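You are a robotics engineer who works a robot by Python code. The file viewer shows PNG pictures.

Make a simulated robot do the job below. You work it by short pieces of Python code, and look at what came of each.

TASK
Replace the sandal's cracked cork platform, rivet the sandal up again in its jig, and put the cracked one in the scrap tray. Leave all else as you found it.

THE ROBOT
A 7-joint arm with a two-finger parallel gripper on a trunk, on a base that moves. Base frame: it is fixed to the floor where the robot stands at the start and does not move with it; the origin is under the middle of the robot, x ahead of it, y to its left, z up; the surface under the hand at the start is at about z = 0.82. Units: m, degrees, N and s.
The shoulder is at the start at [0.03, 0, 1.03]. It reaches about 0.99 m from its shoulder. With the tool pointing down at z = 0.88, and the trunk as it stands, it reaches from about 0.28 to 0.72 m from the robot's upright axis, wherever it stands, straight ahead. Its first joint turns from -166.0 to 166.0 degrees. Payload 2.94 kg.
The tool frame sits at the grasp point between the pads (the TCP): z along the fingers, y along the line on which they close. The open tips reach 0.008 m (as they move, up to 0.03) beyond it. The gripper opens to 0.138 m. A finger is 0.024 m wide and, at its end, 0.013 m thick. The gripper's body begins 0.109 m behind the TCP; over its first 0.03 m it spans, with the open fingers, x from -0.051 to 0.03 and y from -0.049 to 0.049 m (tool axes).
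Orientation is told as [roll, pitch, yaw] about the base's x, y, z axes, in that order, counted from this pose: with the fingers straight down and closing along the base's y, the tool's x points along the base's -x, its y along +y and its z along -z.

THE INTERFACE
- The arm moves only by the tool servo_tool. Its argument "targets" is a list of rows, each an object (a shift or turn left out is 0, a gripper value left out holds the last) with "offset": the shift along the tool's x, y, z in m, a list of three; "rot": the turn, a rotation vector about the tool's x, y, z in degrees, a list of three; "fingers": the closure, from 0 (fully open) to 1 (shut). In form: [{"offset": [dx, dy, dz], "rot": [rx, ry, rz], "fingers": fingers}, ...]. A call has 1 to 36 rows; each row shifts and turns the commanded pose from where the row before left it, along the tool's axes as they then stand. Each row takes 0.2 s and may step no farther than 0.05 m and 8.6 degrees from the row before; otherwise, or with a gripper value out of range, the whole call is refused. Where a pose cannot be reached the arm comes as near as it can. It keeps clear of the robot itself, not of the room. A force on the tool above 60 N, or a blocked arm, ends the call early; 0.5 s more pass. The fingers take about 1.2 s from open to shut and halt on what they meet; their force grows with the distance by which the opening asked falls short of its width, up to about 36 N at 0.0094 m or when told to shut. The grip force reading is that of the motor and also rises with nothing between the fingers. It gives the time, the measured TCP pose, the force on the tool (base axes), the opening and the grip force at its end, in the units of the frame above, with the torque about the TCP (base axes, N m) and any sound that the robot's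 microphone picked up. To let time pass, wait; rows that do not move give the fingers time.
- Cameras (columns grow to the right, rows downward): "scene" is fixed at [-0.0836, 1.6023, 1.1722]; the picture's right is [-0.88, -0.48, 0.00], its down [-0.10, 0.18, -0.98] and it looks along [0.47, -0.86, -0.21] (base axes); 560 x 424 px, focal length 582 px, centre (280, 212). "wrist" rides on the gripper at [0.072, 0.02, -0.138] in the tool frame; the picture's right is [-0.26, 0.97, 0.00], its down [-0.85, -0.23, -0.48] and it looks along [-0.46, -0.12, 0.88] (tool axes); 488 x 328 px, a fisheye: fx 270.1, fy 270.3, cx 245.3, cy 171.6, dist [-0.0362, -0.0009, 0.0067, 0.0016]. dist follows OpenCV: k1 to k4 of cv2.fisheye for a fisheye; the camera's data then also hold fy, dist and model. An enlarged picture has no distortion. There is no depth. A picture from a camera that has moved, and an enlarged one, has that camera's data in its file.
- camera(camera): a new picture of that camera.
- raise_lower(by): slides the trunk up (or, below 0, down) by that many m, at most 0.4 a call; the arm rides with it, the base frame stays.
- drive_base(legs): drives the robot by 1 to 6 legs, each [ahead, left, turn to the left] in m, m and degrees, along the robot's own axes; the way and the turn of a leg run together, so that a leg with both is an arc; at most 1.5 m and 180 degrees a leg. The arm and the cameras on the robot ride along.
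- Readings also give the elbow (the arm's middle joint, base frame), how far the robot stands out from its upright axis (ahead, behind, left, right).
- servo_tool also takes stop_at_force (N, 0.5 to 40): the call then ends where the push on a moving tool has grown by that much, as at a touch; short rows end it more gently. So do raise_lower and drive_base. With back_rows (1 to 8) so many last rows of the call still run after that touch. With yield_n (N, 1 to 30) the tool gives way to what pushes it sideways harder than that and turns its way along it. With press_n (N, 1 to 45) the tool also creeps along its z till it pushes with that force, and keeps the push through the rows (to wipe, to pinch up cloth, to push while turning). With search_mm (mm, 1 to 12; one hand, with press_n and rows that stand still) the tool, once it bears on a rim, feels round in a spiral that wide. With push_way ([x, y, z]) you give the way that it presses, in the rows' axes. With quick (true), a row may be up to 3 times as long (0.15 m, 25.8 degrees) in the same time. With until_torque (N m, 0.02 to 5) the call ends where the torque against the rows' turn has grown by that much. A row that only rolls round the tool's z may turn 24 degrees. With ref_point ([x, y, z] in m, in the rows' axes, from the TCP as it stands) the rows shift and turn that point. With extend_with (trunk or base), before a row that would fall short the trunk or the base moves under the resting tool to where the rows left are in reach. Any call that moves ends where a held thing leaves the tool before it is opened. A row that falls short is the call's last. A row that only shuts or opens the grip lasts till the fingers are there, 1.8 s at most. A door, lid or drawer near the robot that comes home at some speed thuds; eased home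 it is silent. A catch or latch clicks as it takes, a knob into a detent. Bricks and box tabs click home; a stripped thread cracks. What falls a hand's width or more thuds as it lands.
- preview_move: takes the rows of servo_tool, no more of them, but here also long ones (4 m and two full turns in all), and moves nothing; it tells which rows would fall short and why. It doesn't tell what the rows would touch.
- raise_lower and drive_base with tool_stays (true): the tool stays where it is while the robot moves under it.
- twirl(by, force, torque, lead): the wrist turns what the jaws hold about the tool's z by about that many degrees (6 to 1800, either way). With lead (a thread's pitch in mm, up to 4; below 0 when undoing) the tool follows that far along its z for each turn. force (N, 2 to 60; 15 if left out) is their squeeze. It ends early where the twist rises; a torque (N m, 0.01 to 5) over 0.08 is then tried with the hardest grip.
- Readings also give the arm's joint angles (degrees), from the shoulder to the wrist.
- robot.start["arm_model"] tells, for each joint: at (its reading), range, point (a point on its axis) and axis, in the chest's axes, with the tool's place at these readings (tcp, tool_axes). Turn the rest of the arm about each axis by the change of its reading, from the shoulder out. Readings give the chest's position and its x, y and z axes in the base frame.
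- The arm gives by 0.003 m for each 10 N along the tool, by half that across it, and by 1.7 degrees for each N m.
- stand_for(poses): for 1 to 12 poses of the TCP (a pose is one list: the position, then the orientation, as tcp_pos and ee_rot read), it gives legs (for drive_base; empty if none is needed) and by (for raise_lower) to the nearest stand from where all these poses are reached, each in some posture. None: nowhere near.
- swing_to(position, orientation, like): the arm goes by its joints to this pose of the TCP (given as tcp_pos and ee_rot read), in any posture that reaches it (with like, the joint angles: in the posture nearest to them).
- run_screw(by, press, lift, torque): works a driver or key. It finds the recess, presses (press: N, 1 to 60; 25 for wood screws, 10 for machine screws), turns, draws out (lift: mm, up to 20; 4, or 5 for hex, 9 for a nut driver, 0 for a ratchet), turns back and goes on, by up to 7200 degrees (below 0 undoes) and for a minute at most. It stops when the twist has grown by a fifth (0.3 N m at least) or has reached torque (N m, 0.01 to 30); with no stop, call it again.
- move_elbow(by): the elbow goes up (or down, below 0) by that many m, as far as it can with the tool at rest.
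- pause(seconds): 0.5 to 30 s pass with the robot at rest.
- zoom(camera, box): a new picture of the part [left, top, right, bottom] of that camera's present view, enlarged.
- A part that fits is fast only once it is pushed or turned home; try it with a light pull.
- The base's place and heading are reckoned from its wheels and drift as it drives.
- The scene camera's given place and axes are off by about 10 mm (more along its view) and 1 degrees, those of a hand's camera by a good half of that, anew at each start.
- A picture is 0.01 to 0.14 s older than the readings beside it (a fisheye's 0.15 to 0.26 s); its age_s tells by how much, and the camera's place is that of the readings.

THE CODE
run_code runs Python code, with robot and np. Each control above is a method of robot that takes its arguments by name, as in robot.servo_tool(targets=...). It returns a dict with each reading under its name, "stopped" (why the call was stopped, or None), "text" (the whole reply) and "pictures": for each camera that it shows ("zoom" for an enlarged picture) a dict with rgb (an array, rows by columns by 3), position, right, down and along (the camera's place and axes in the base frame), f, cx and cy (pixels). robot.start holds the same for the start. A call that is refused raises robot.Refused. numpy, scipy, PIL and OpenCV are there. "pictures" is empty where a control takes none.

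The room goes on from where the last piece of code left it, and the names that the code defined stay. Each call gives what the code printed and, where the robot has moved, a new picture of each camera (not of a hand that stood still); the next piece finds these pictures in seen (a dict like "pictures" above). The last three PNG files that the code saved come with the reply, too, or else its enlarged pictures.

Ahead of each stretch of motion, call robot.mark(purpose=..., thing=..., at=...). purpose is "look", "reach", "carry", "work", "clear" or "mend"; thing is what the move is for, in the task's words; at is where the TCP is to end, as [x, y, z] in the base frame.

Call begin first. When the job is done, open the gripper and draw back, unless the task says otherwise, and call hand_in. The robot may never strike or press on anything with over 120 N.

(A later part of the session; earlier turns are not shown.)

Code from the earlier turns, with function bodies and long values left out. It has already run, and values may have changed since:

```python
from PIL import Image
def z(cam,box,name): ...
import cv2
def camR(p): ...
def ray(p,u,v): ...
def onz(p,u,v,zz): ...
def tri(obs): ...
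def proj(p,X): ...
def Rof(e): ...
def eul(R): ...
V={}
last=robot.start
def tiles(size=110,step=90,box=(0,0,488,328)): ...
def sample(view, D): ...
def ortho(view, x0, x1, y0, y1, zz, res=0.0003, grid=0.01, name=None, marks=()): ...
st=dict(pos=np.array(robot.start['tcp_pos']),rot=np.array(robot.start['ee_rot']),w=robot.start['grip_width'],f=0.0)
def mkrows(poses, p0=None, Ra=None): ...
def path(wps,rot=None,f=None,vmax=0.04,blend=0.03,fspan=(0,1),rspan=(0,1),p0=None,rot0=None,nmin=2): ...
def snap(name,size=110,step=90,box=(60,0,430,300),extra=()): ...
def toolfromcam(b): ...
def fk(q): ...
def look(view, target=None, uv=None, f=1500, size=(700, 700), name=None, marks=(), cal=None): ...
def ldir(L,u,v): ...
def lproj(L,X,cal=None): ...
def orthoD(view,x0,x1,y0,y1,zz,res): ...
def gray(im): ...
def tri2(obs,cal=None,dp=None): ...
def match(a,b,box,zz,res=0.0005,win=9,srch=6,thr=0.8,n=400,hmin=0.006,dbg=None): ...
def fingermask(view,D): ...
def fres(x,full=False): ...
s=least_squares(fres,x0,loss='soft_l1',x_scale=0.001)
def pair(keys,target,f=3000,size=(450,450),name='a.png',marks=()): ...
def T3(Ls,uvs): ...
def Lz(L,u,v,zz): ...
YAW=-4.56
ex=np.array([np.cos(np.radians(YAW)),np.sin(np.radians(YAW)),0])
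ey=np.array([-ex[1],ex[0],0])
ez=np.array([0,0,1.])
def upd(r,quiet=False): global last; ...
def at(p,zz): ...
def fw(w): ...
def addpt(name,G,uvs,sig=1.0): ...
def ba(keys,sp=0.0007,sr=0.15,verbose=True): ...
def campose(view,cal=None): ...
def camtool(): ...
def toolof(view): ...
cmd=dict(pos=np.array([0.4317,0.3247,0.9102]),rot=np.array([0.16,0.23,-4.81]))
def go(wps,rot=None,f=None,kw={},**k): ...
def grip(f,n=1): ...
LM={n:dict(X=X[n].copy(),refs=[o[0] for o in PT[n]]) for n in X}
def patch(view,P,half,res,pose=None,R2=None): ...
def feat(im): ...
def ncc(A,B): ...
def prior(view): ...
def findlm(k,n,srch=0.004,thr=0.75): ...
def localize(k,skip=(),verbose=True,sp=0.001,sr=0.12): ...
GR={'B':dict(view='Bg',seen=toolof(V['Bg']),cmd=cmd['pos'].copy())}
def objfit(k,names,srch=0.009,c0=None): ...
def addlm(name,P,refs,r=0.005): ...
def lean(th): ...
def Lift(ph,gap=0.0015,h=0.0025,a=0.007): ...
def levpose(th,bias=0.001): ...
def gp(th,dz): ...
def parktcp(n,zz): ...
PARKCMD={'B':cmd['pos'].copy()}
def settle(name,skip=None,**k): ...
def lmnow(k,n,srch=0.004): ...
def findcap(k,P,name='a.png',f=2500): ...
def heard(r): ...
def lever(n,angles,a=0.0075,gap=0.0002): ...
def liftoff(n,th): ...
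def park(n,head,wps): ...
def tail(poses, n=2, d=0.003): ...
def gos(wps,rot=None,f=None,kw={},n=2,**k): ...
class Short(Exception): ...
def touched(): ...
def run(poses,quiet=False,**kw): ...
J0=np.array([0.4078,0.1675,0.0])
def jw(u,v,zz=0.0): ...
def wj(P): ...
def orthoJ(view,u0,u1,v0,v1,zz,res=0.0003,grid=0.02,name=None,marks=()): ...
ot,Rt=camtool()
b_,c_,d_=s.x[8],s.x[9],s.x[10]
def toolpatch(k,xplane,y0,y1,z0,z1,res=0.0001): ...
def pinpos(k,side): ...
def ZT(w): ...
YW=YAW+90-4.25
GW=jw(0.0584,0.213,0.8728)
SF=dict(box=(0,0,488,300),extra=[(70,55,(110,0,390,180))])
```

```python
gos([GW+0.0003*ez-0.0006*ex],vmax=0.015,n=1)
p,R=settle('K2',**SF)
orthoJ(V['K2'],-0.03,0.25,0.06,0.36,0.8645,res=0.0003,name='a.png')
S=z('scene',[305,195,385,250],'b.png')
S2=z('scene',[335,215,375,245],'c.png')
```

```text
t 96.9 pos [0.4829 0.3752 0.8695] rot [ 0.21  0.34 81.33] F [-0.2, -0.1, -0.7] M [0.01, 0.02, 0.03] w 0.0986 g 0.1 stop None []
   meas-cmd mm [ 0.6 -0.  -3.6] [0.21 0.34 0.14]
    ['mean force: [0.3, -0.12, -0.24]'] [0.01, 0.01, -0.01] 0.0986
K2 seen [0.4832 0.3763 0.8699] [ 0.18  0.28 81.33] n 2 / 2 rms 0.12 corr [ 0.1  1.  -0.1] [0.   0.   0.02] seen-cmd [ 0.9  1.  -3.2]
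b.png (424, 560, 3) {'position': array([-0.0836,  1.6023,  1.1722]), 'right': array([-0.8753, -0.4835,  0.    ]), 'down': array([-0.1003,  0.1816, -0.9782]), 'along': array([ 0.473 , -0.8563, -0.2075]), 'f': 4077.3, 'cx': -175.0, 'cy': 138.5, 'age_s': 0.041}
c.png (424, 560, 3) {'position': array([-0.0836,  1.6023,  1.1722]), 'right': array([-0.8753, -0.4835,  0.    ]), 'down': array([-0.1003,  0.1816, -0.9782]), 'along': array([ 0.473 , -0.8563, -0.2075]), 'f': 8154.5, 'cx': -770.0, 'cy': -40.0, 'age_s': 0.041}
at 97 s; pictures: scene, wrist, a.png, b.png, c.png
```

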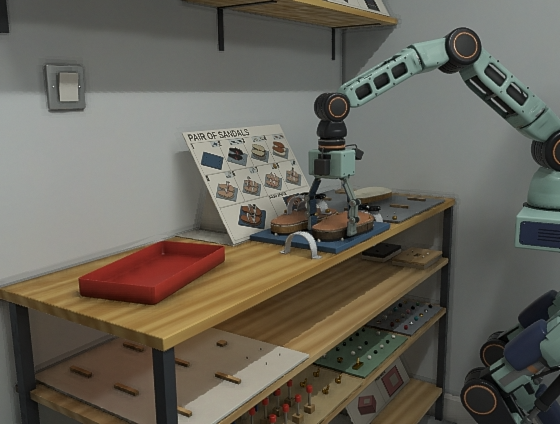

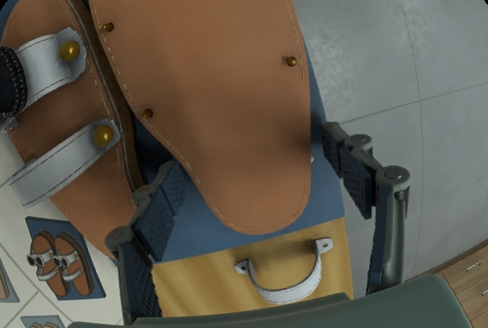

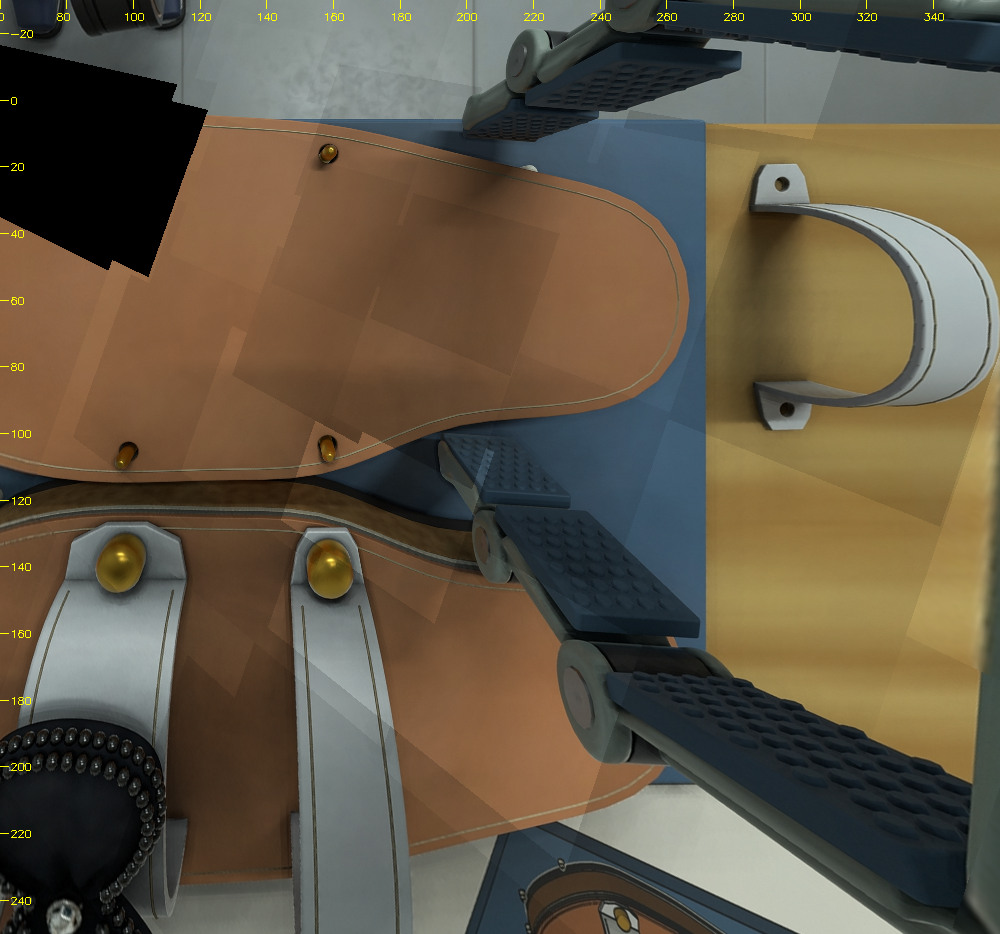

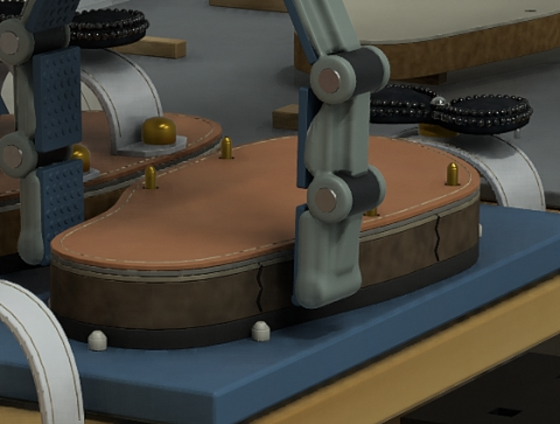

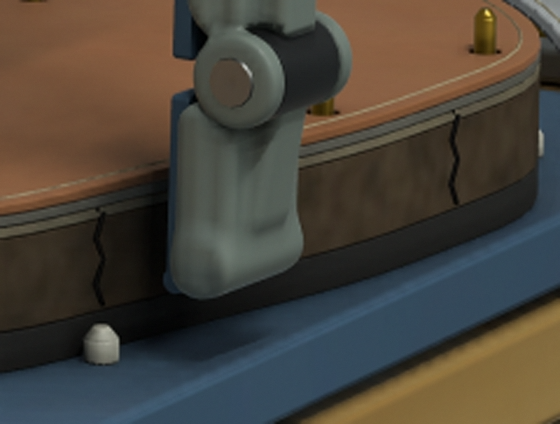

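```python
RW=Rof([0,0,YW])
t=cmd['pos']+0.0012*ez-0.0005*ex
run([(t,RW,fw(0.094)),(t,RW,fw(0.090)),(t,RW,fw(0.087)),(t,RW,fw(0.087))])
p,R=settle('K3',**SF);print(wj(p))
orthoJ(V['K3'],-0.03,0.25,0.06,0.36,0.8645,res=0.0003,name='a.png')
S2=z('scene',[335,215,375,245],'c.png')
```

```text
t 98.2 pos [0.4836 0.3758 0.8728] rot [ 0.09  0.21 81.26] F [0.6, 0.0, 0.0] M [0.03, -0.01, -0.03] w 0.0863 g 0.1 stop None ['mean force: [-0.21, -0.03, -0.11]']
   meas-cmd mm [ 1.8  0.6 -1.5] [0.09 0.21 0.07]
    ['mean force: [-0.24, 0.07, -0.13]'] [-0.03, 0.0, 0.03] 0.0863
K3 seen [0.4827 0.3766 0.8719] [ 0.11  0.21 81.26] n 2 / 2 rms 0.15 corr [-0.9  0.7 -0.8] [ 0.02  0.01 -0.01] seen-cmd [ 0.9  1.3 -2.4]
[0.0581 0.2144 0.8719]
c.png (424, 560, 3) {'position': array([-0.0836,  1.6023,  1.1722]), 'right': array([-0.8753, -0.4835,  0.    ]), 'down': array([-0.1003,  0.1816, -0.9782]), 'along': array([ 0.473 , -0.8563, -0.2075]), 'f': 8154.5, 'cx': -770.0, 'cy': -40.0, 'age_s': 0.019}
at 99 s; pictures: scene, wrist, a.png, c.png
```

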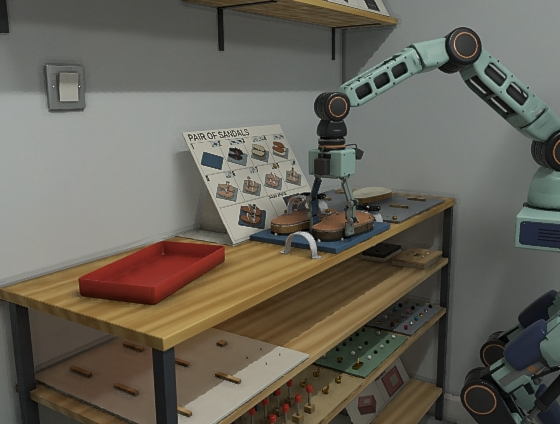

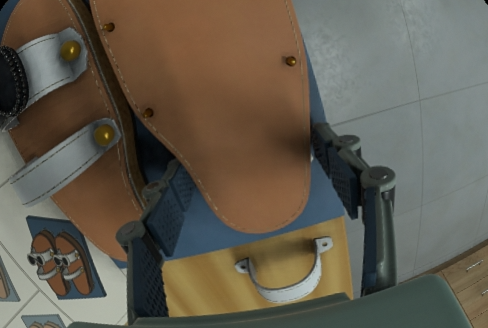

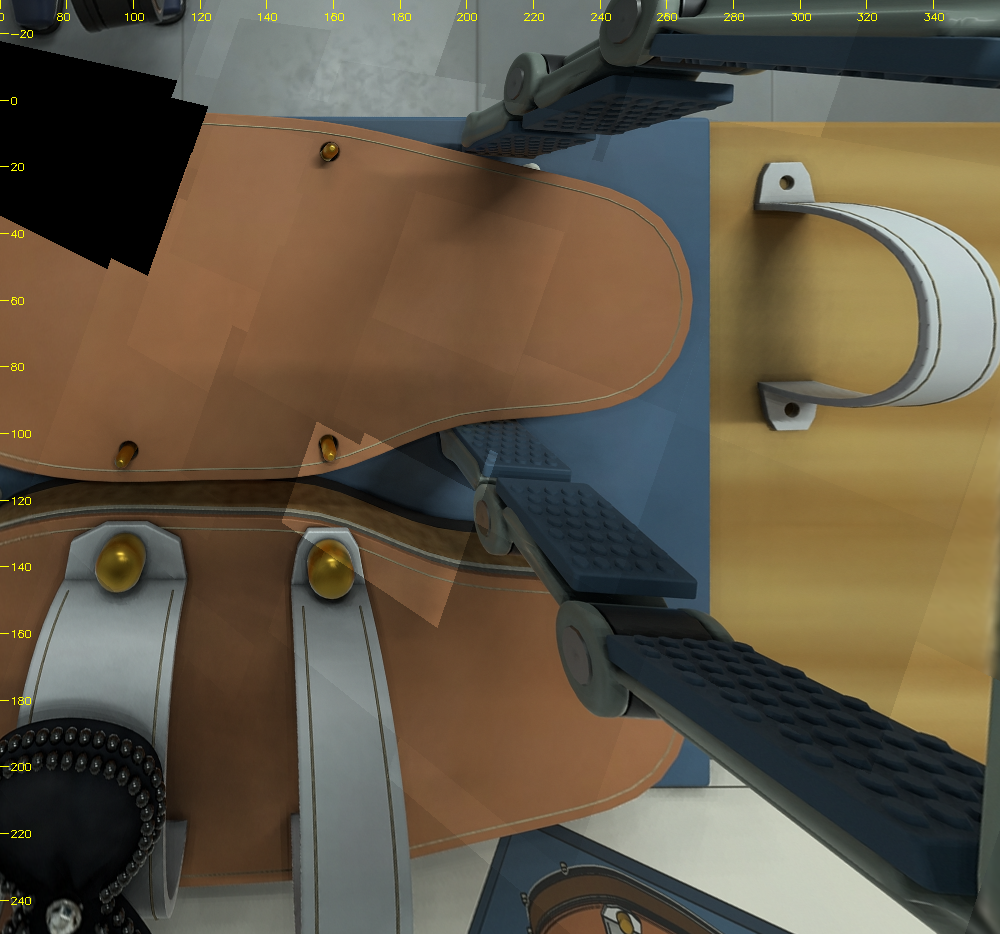

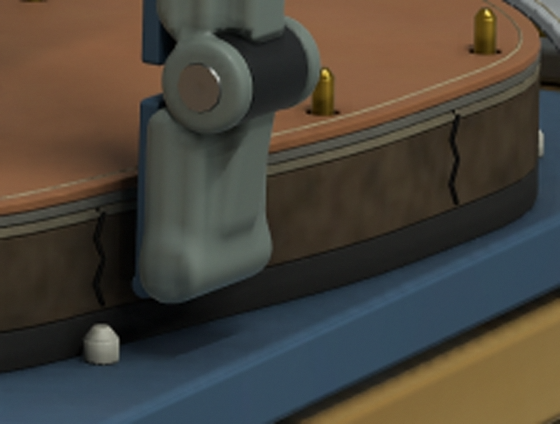

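```python
grip(fw(0.068))
p,R=settle('Kg',**SF);print(wj(p))
GR['K']=dict(view='Kg',seen=(p,R),cmd=cmd['pos'].copy())
orthoJ(V['Kg'],-0.03,0.25,0.06,0.36,0.8645,res=0.0003,name='a.png')
S2=z('scene',[335,215,375,245],'c.png');S=z('scene',[305,195,385,250],'b.png');SKg=S
```

```text
t 99.5 pos [0.484  0.3757 0.873 ] rot [ 0.03  0.21 81.24] F [0.6, -0.1, 0.3] M [0.01, -0.03, -0.01] w 0.0816 g 36.2 stop None ['mean force: [0.76, -0.03, 0.36]']
   meas-cmd mm [ 2.1  0.5 -1.3] [0.03 0.21 0.05]
    ['mean force: [1.33, -0.36, 0.99]'] [0.0, -0.05, 0.0] 0.0816
Kg seen [0.483  0.3764 0.8722] [ 0.05  0.19 81.24] n 2 / 2 rms 0.16 corr [-0.9  0.7 -0.9] [ 0.02  0.01 -0.01] seen-cmd [ 1.2  1.1 -2.1]
[0.0584 0.2142 0.8722]
c.png (424, 560, 3) {'position': array([-0.0836,  1.6023,  1.1722]), 'right': array([-0.8753, -0.4835,  0.    ]), 'down': array([-0.1003,  0.1816, -0.9782]), 'along': array([ 0.473 , -0.8563, -0.2075]), 'f': 8154.5, 'cx': -770.0, 'cy': -40.0, 'age_s': 0.024}
b.png (424, 560, 3) {'position': array([-0.0836,  1.6023,  1.1722]), 'right': array([-0.8753, -0.4835,  0.    ]), 'down': array([-0.1003,  0.1816, -0.9782]), 'along': array([ 0.473 , -0.8563, -0.2075]), 'f': 4077.3, 'cx': -175.0, 'cy': 138.5, 'age_s': 0.024}
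at 100 s; pictures: scene, wrist, a.png, c.png, b.png
```

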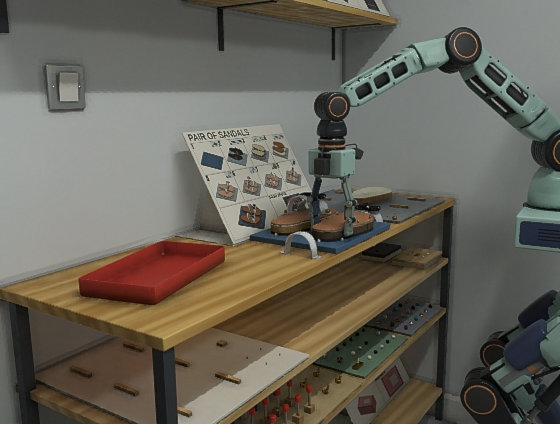

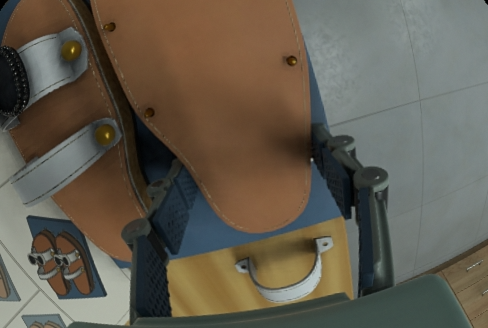

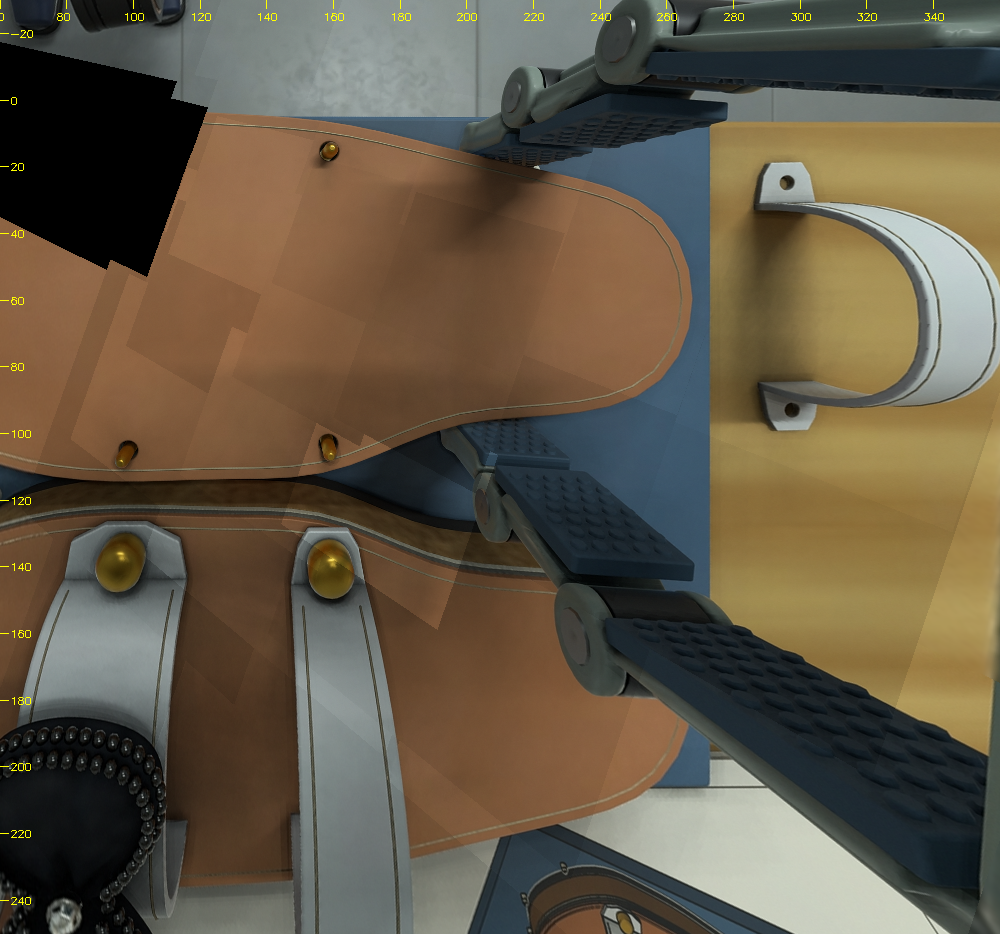

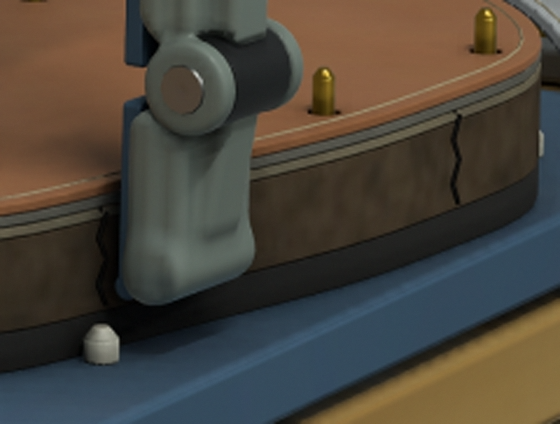

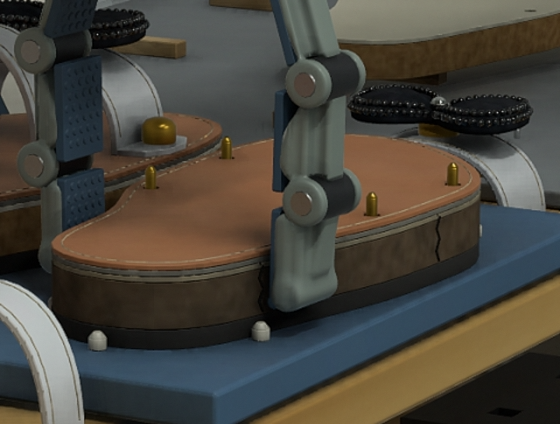

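```python
robot.mark(purpose='carry',thing='cracked cork platform',at=[0.478,-0.085,0.866])
gos([cmd['pos']+0.009*ez],vmax=0.003,kw=dict(stop_at_force=5),n=1)
p,R=settle('Ku1',**SF);print(wj(p))
orthoJ(V['Ku1'],-0.03,0.25,0.06,0.36,0.8645+p[2]-0.8722,res=0.0003,name='a.png')
S=z('scene',[305,195,385,250],'b.png')
```

```text
t 101.4 pos [0.4826 0.3759 0.8822] rot [ 0.09  0.08 81.25] F [0.2, -0.4, -1.6] M [0.06, 0.0, 0.0] w 0.0816 g 36.0 stop None []
   meas-cmd mm [ 0.7  0.6 -1.1] [0.09 0.08 0.06]
    ['mean force: [0.14, -0.12, -1.42]'] [0.08, 0.03, 0.02] 0.0816
Ku1 seen [0.4831 0.3767 0.8814] [ 0.12  0.02 81.19] n 3 / 3 rms 1.61 corr [ 0.6  0.9 -0.5] [ 0.08  0.01 -0.06] seen-cmd [ 1.3  1.4 -1.9]
[0.0585 0.2145 0.8814]
b.png (424, 560, 3) {'position': array([-0.0836,  1.6023,  1.1722]), 'right': array([-0.8753, -0.4835,  0.    ]), 'down': array([-0.1003,  0.1816, -0.9782]), 'along': array([ 0.473 , -0.8563, -0.2075]), 'f': 4077.3, 'cx': -175.0, 'cy': 138.5, 'age_s': 0.027}
at 102 s; pictures: scene, wrist, a.png, b.png
```

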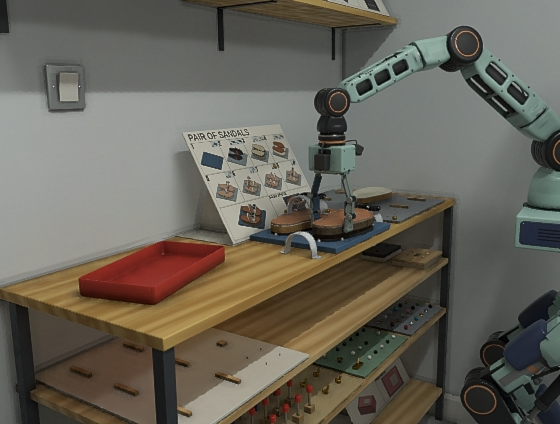

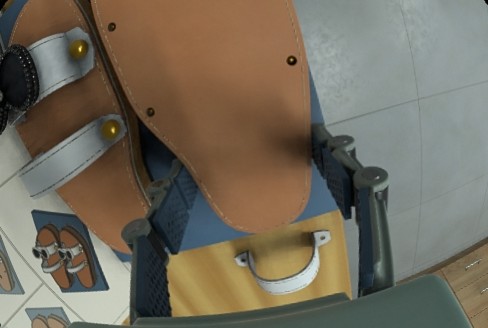

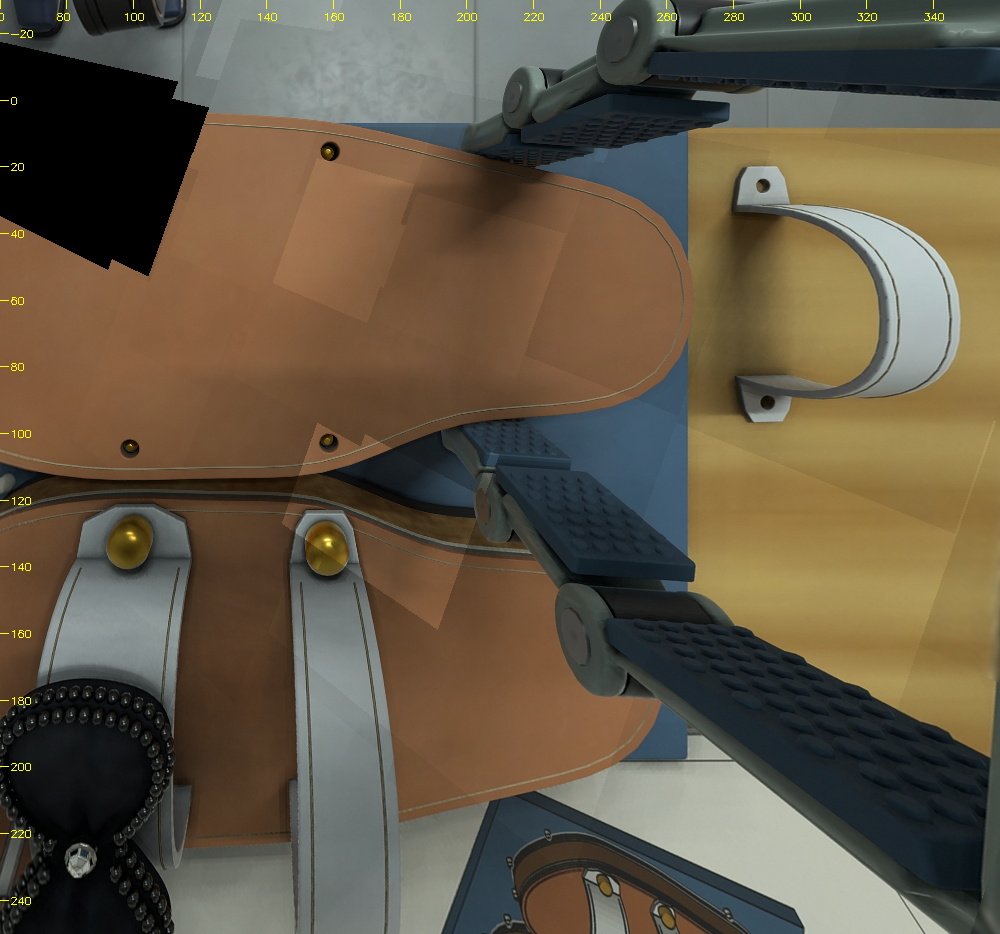

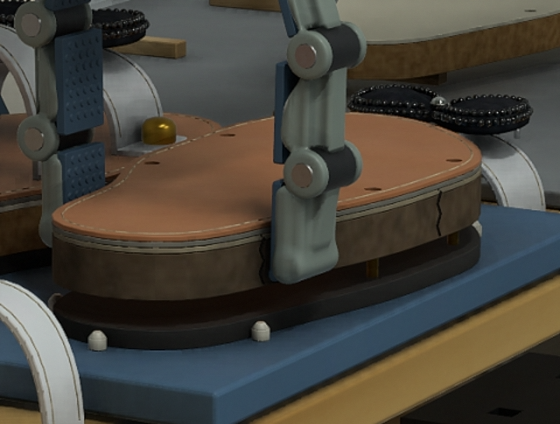

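```python
gos([cmd['pos']+0.0255*ez],vmax=0.004,kw=dict(stop_at_force=4),n=1)
p,R=settle('Ku2',**SF);print(wj(p))
orthoJ(V['Ku2'],-0.03,0.30,0.0,0.36,0.8645,res=0.0003,name='a.png')
SKu2=z('scene',[305,195,385,250],'b.png')
SKu2b=z('scene',[345,205,385,235],'c.png')
```

```text
t 104.1 pos [0.4845 0.3759 0.9082] rot [ 0.15  0.03 81.33] F [-0.2, -0.4, -1.4] M [0.09, 0.01, -0.05] w 0.0816 g 36.0 stop None []
   meas-cmd mm [ 2.7  0.7 -0.6] [0.15 0.03 0.14]
    ['mean force: [0.17, 0.03, -1.16]'] [0.09, 0.03, 0.01] 0.0816
Ku2 seen [0.4836 0.3763 0.9079] [ 0.13  0.05 81.28] n 2 / 2 rms 2.04 corr [-0.3  0.4 -0.4] [ 0.01  0.   -0.01] seen-cmd [ 1.8  1.  -0.9]
[0.059  0.2142 0.9079]
b.png (424, 560, 3) {'position': array([-0.0836,  1.6023,  1.1722]), 'right': array([-0.8753, -0.4835,  0.    ]), 'down': array([-0.1003,  0.1816, -0.9782]), 'along': array([ 0.473 , -0.8563, -0.2075]), 'f': 4077.3, 'cx': -175.0, 'cy': 138.5, 'age_s': 0.027}
c.png (424, 560, 3) {'position': array([-0.0836,  1.6023,  1.1722]), 'right': array([-0.8753, -0.4835,  0.    ]), 'down': array([-0.1003,  0.1816, -0.9782]), 'along': array([ 0.473 , -0.8563, -0.2075]), 'f': 8154.5, 'cx': -910.0, 'cy': 100.0, 'age_s': 0.027}
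at 105 s; pictures: scene, wrist, a.png, b.png, c.png
```

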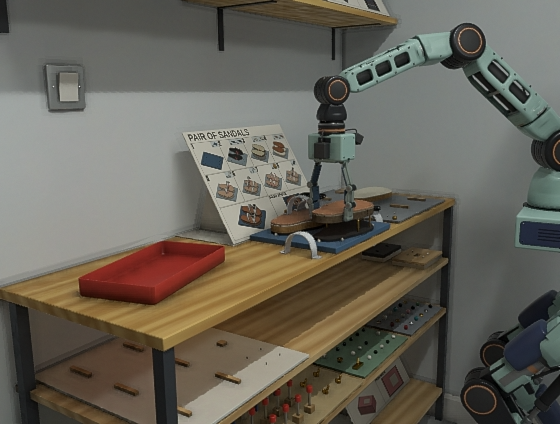

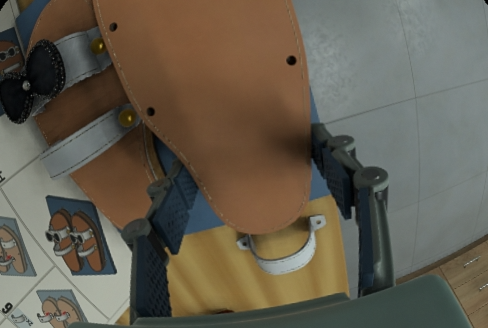

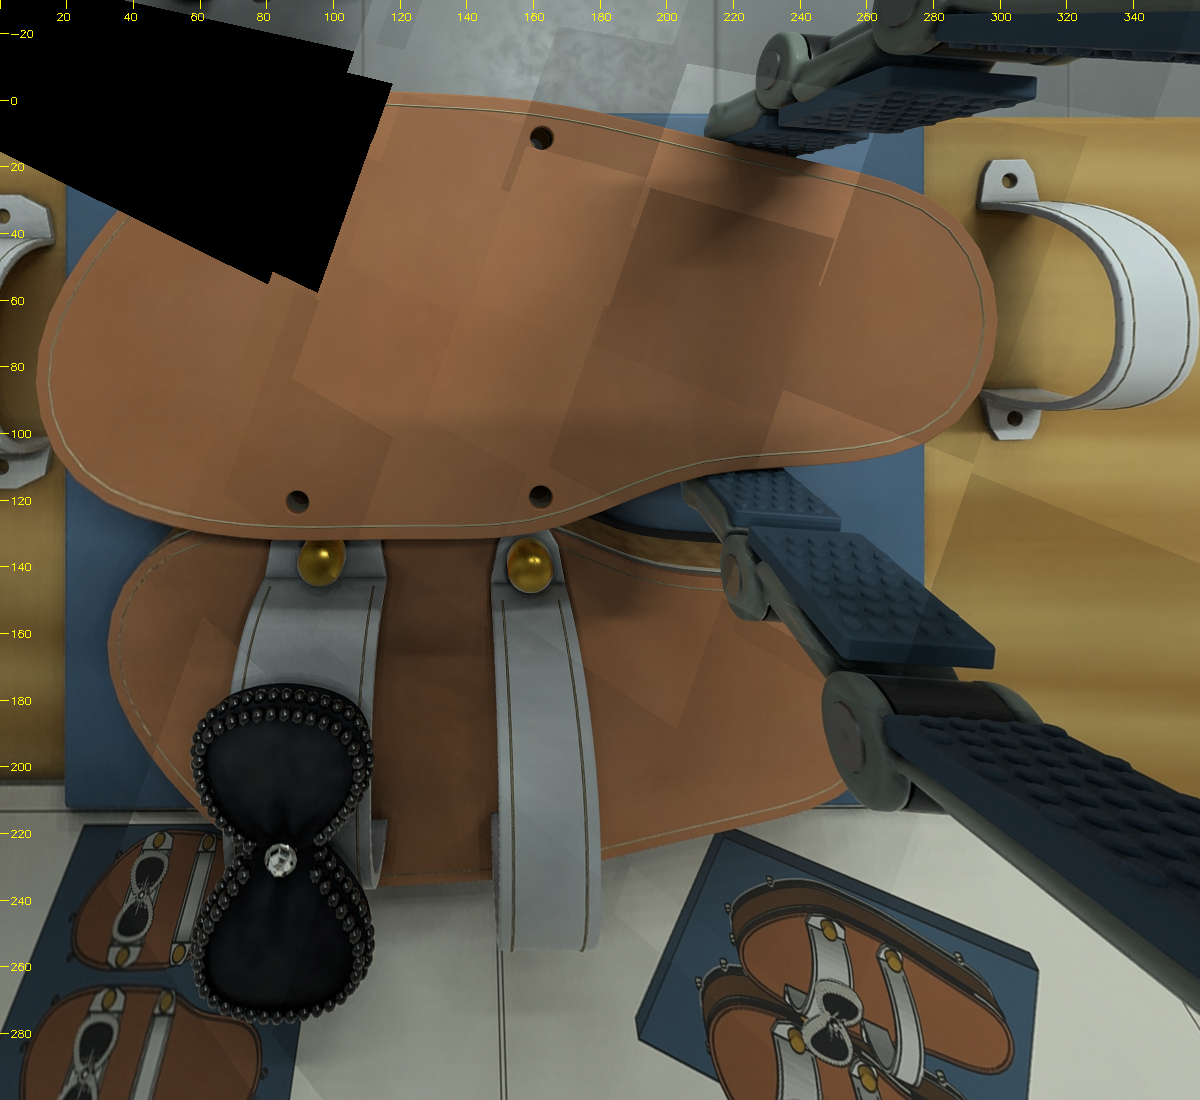

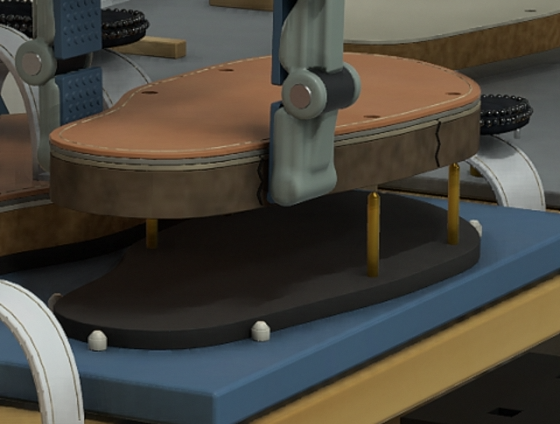

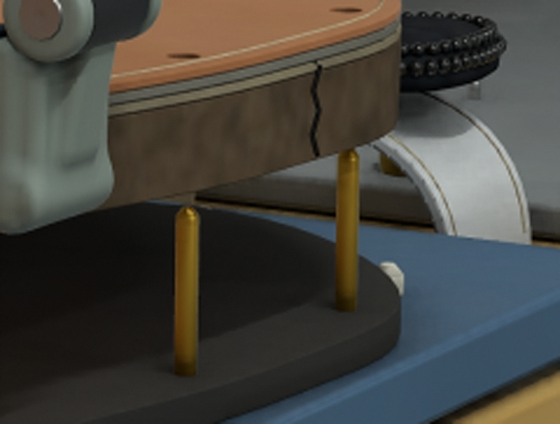

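```python
a=orthoJ(V['s0'],0.0,0.28,-0.48,-0.12,0.834,res=0.0005,name='a.png')
b=orthoJ(V['Tp'],0.0,0.28,-0.48,-0.12,0.852,res=0.0005)
c=orthoJ(V['Dp'],0.0,0.28,-0.48,-0.12,0.852,res=0.0005)
d=orthoJ(V['s0'],0.0,0.28,-0.48,-0.12,0.852,res=0.0005)
e=orthoJ(V['Dp'],0.0,0.28,-0.48,-0.12,0.834,res=0.0005)
Image.fromarray(np.hstack([a,e])).save('a.png');Image.fromarray(np.hstack([d,c])).save('b.png')
```

```text
at 105 s; pictures: a.png, b.png
```

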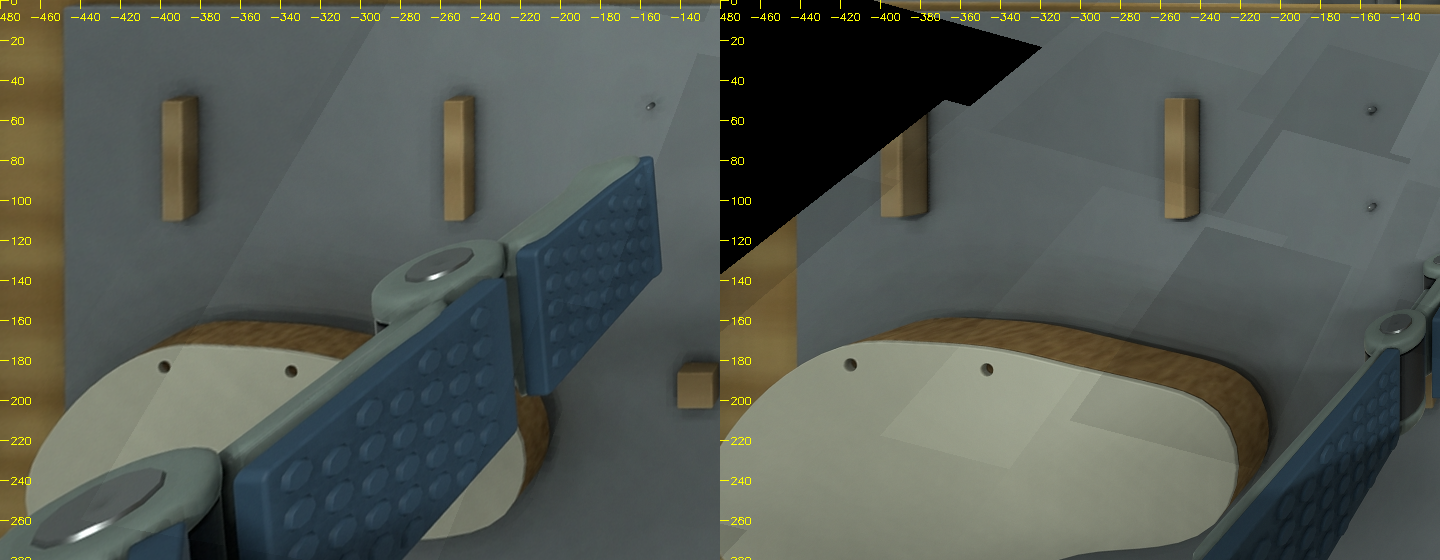

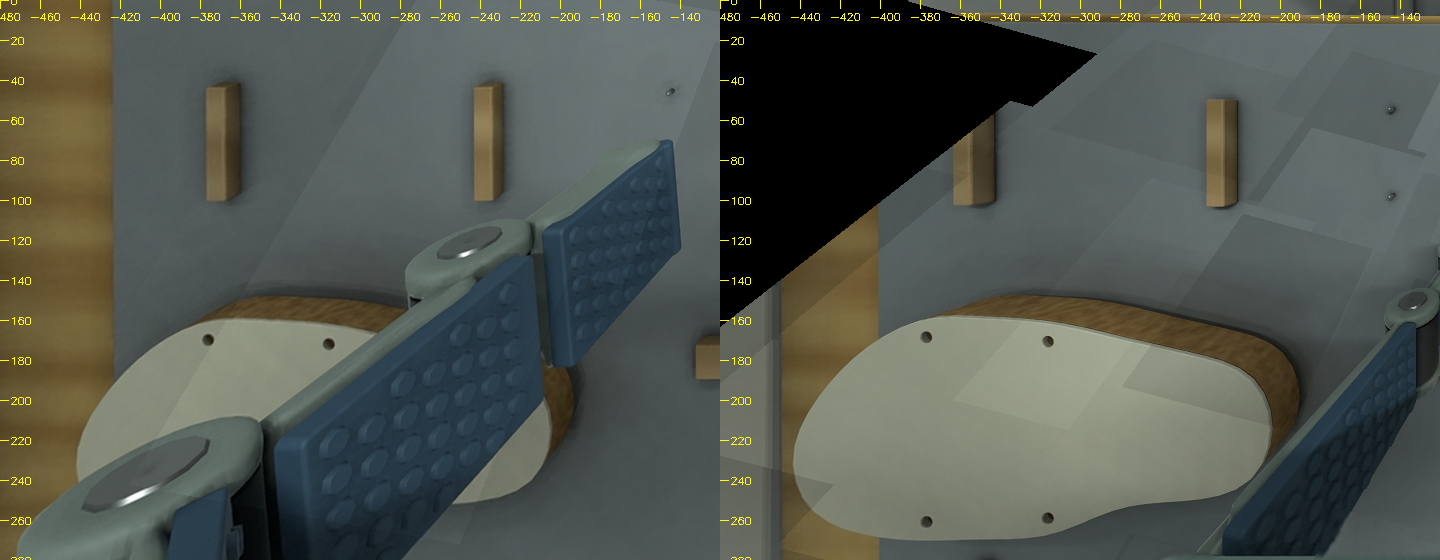

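```python
PKk=jw(0.0744,-0.2603,0.864)
cmd['pos']=cmd['pos']+np.array([0.001,0.0007,-0.001])   # re-base my record of the commanded pose
go([at(cmd['pos'],0.942),at(PKk,0.935),at(PKk,0.873)],vmax=0.04,blend=0.03)
go([at(PKk,0.858)],vmax=0.003,kw=dict(stop_at_force=3));touched()
assert abs(st['pos'][2]-0.864)<0.003
p,R=settle('Kp0',**SF);print(wj(p))
orthoJ(V['Kp0'],0.0,0.32,-0.48,-0.12,0.8563,res=0.0004,name='a.png')
S=z('scene',[350,175,440,225],'b.png')
```

```text
t 108.3 pos [ 0.4608 -0.0982  0.8734] rot [ 0.17  0.09 81.26] F [0.0, -0.2, -1.5] M [0.08, -0.03, 0.01] w 0.0816 g 35.9 stop None []
   meas-cmd mm [-0.5 -0.3  0.4] [0.17 0.09 0.07]
t 109.9 pos [ 0.4621 -0.0981  0.8654] rot [ 0.1   0.31 81.21] F [1.0, 0.5, 0.8] M [-0.07, -0.04, 0.03] w 0.0816 g 35.8 stop stopped in row 6: the force on the tool changed by as much as was asked; the commanded pose now lies on the row's line, as far along as the tool got ["stopped in row 6: the force on the tool changed by as much as was asked; the commanded pose now lies on the row's line, as far along as the tool got"]
   meas-cmd mm [ 0.8 -0.2 -0.2] [0.1  0.31 0.02]
    ['mean force: [0.2, 0.44, 0.25]'] [-0.07, -0.02, 0.0] 0.0816
Kp0 seen [ 0.4598 -0.0953  0.867 ] [ 0.09  0.31 81.2 ] n 2 / 3 rms 1.04 corr [-2.4  2.8  1.7] [-0.   -0.   -0.02] seen-cmd [-1.5  2.6  1.5]
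[ 0.0727 -0.2579  0.867 ]
b.png (424, 560, 3) {'position': array([-0.0836,  1.6023,  1.1722]), 'right': array([-0.8753, -0.4835,  0.    ]), 'down': array([-0.1003,  0.1816, -0.9782]), 'along': array([ 0.473 , -0.8563, -0.2075]), 'f': 3624.2, 'cx': -435.6, 'cy': 286.7, 'age_s': 0.018}
at 110 s; pictures: scene, wrist, a.png, b.png
```

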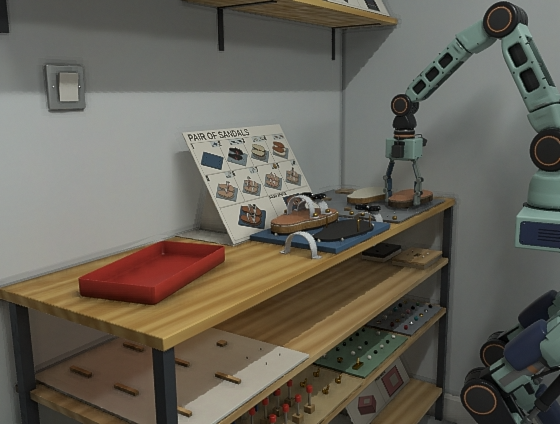

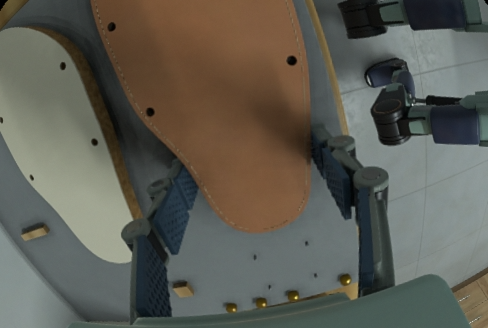

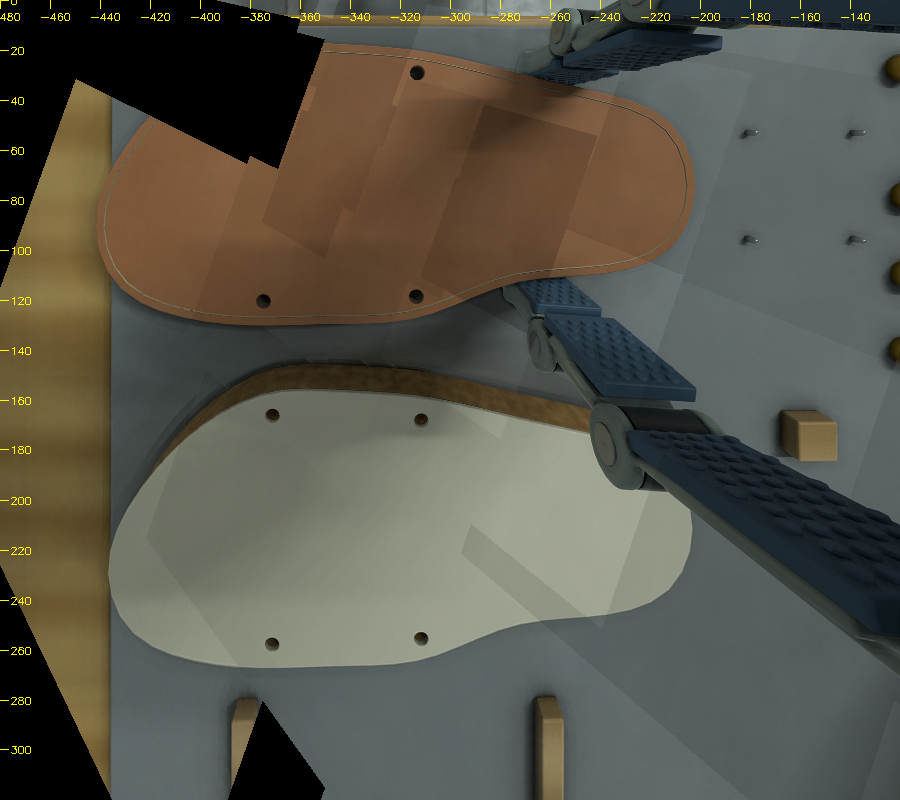

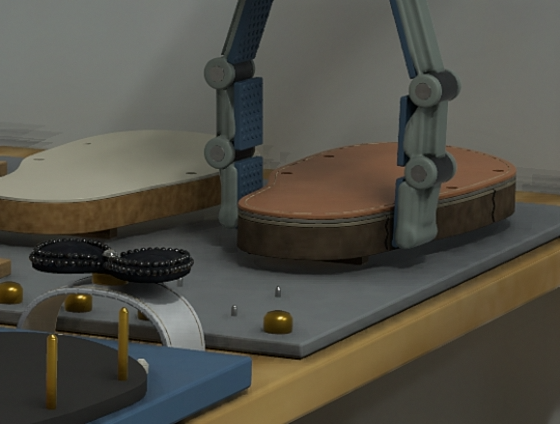

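```python
V['Kp0'].pop('fix',None)
robot.mark(purpose='clear',thing='cracked cork platform',at=list(at(cmd['pos'],0.90)))
PARKCMD['K']=cmd['pos'].copy()
grip(fw(0.099))
GN=jw(0.2134,-0.2605,0.866)
robot.mark(purpose='reach',thing='new cork platform',at=list(GN))
gos([at(cmd['pos'],0.912),at(GN,0.912),at(GN,0.885)],vmax=0.035,blend=0.02,n=1)
def settle0(name,**k):
    upd(robot.pause(seconds=0.5),quiet=True);print('   ',[l for l in last['text'].split('\n') if 'mean' in l or 'heard' in l],last['moment'],last['grip_width'])
    v=snap(name,**k);pc,R=toolfromcam(v['base']);pf=fk(last['joint angles'])[0]+last['chest position']
    p=(pc+np.array(last['tcp_pos'])+np.array([0.0005,0.0005,0])+pf+np.array([0.0002,0.0004,0]))/3;ot,Rt=camtool();v['fix']=(p+R@ot,R@Rt)
    print(name,'read',p,np.round(eul(R),2),'jig',wj(p),'read-cmd',np.round((p-cmd['pos'])*1000,1));return p,R
p,R=settle0('N1',**SF)
orthoJ(V['N1'],0.0,0.32,-0.48,-0.12,0.852,res=0.0003,name='a.png')
S=z('scene',[335,170,435,225],'b.png')
```

```text
t 111.2 pos [ 0.4621 -0.0982  0.8654] rot [ 0.1   0.3  81.21] F [0.8, -0.5, -0.4] M [0.0, 0.04, -0.01] w 0.0991 g 0.1 stop None ['mean force: [-0.11, 0.0, 0.09]']
   meas-cmd mm [ 0.8 -0.3 -0.2] [0.1  0.3  0.02]
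t 113.5 pos [ 0.5989 -0.1099  0.8847] rot [ 0.1  -0.07 81.18] F [0.5, 0.3, -0.2] M [-0.03, -0.03, -0.02] w 0.0991 g 0.1 stop None []
   meas-cmd mm [-0.9 -0.8 -0.3] [ 0.1  -0.07 -0.01]
    ['mean force: [0.15, -0.3, -0.06]'] [-0.01, -0.02, -0.01] 0.0991
N1 read [ 0.5985 -0.1101  0.8847] [ 0.08 -0.08 81.18] jig [ 0.2122 -0.2616  0.8847] read-cmd [-1.3 -1.  -0.3]
b.png (424, 560, 3) {'position': array([-0.0836,  1.6023,  1.1722]), 'right': array([-0.8753, -0.4835,  0.    ]), 'down': array([-0.1003,  0.1816, -0.9782]), 'along': array([ 0.473 , -0.8563, -0.2075]), 'f': 3261.8, 'cx': -308.0, 'cy': 293.2, 'age_s': 0.045}
at 114 s; pictures: scene, wrist, a.png, b.png
```

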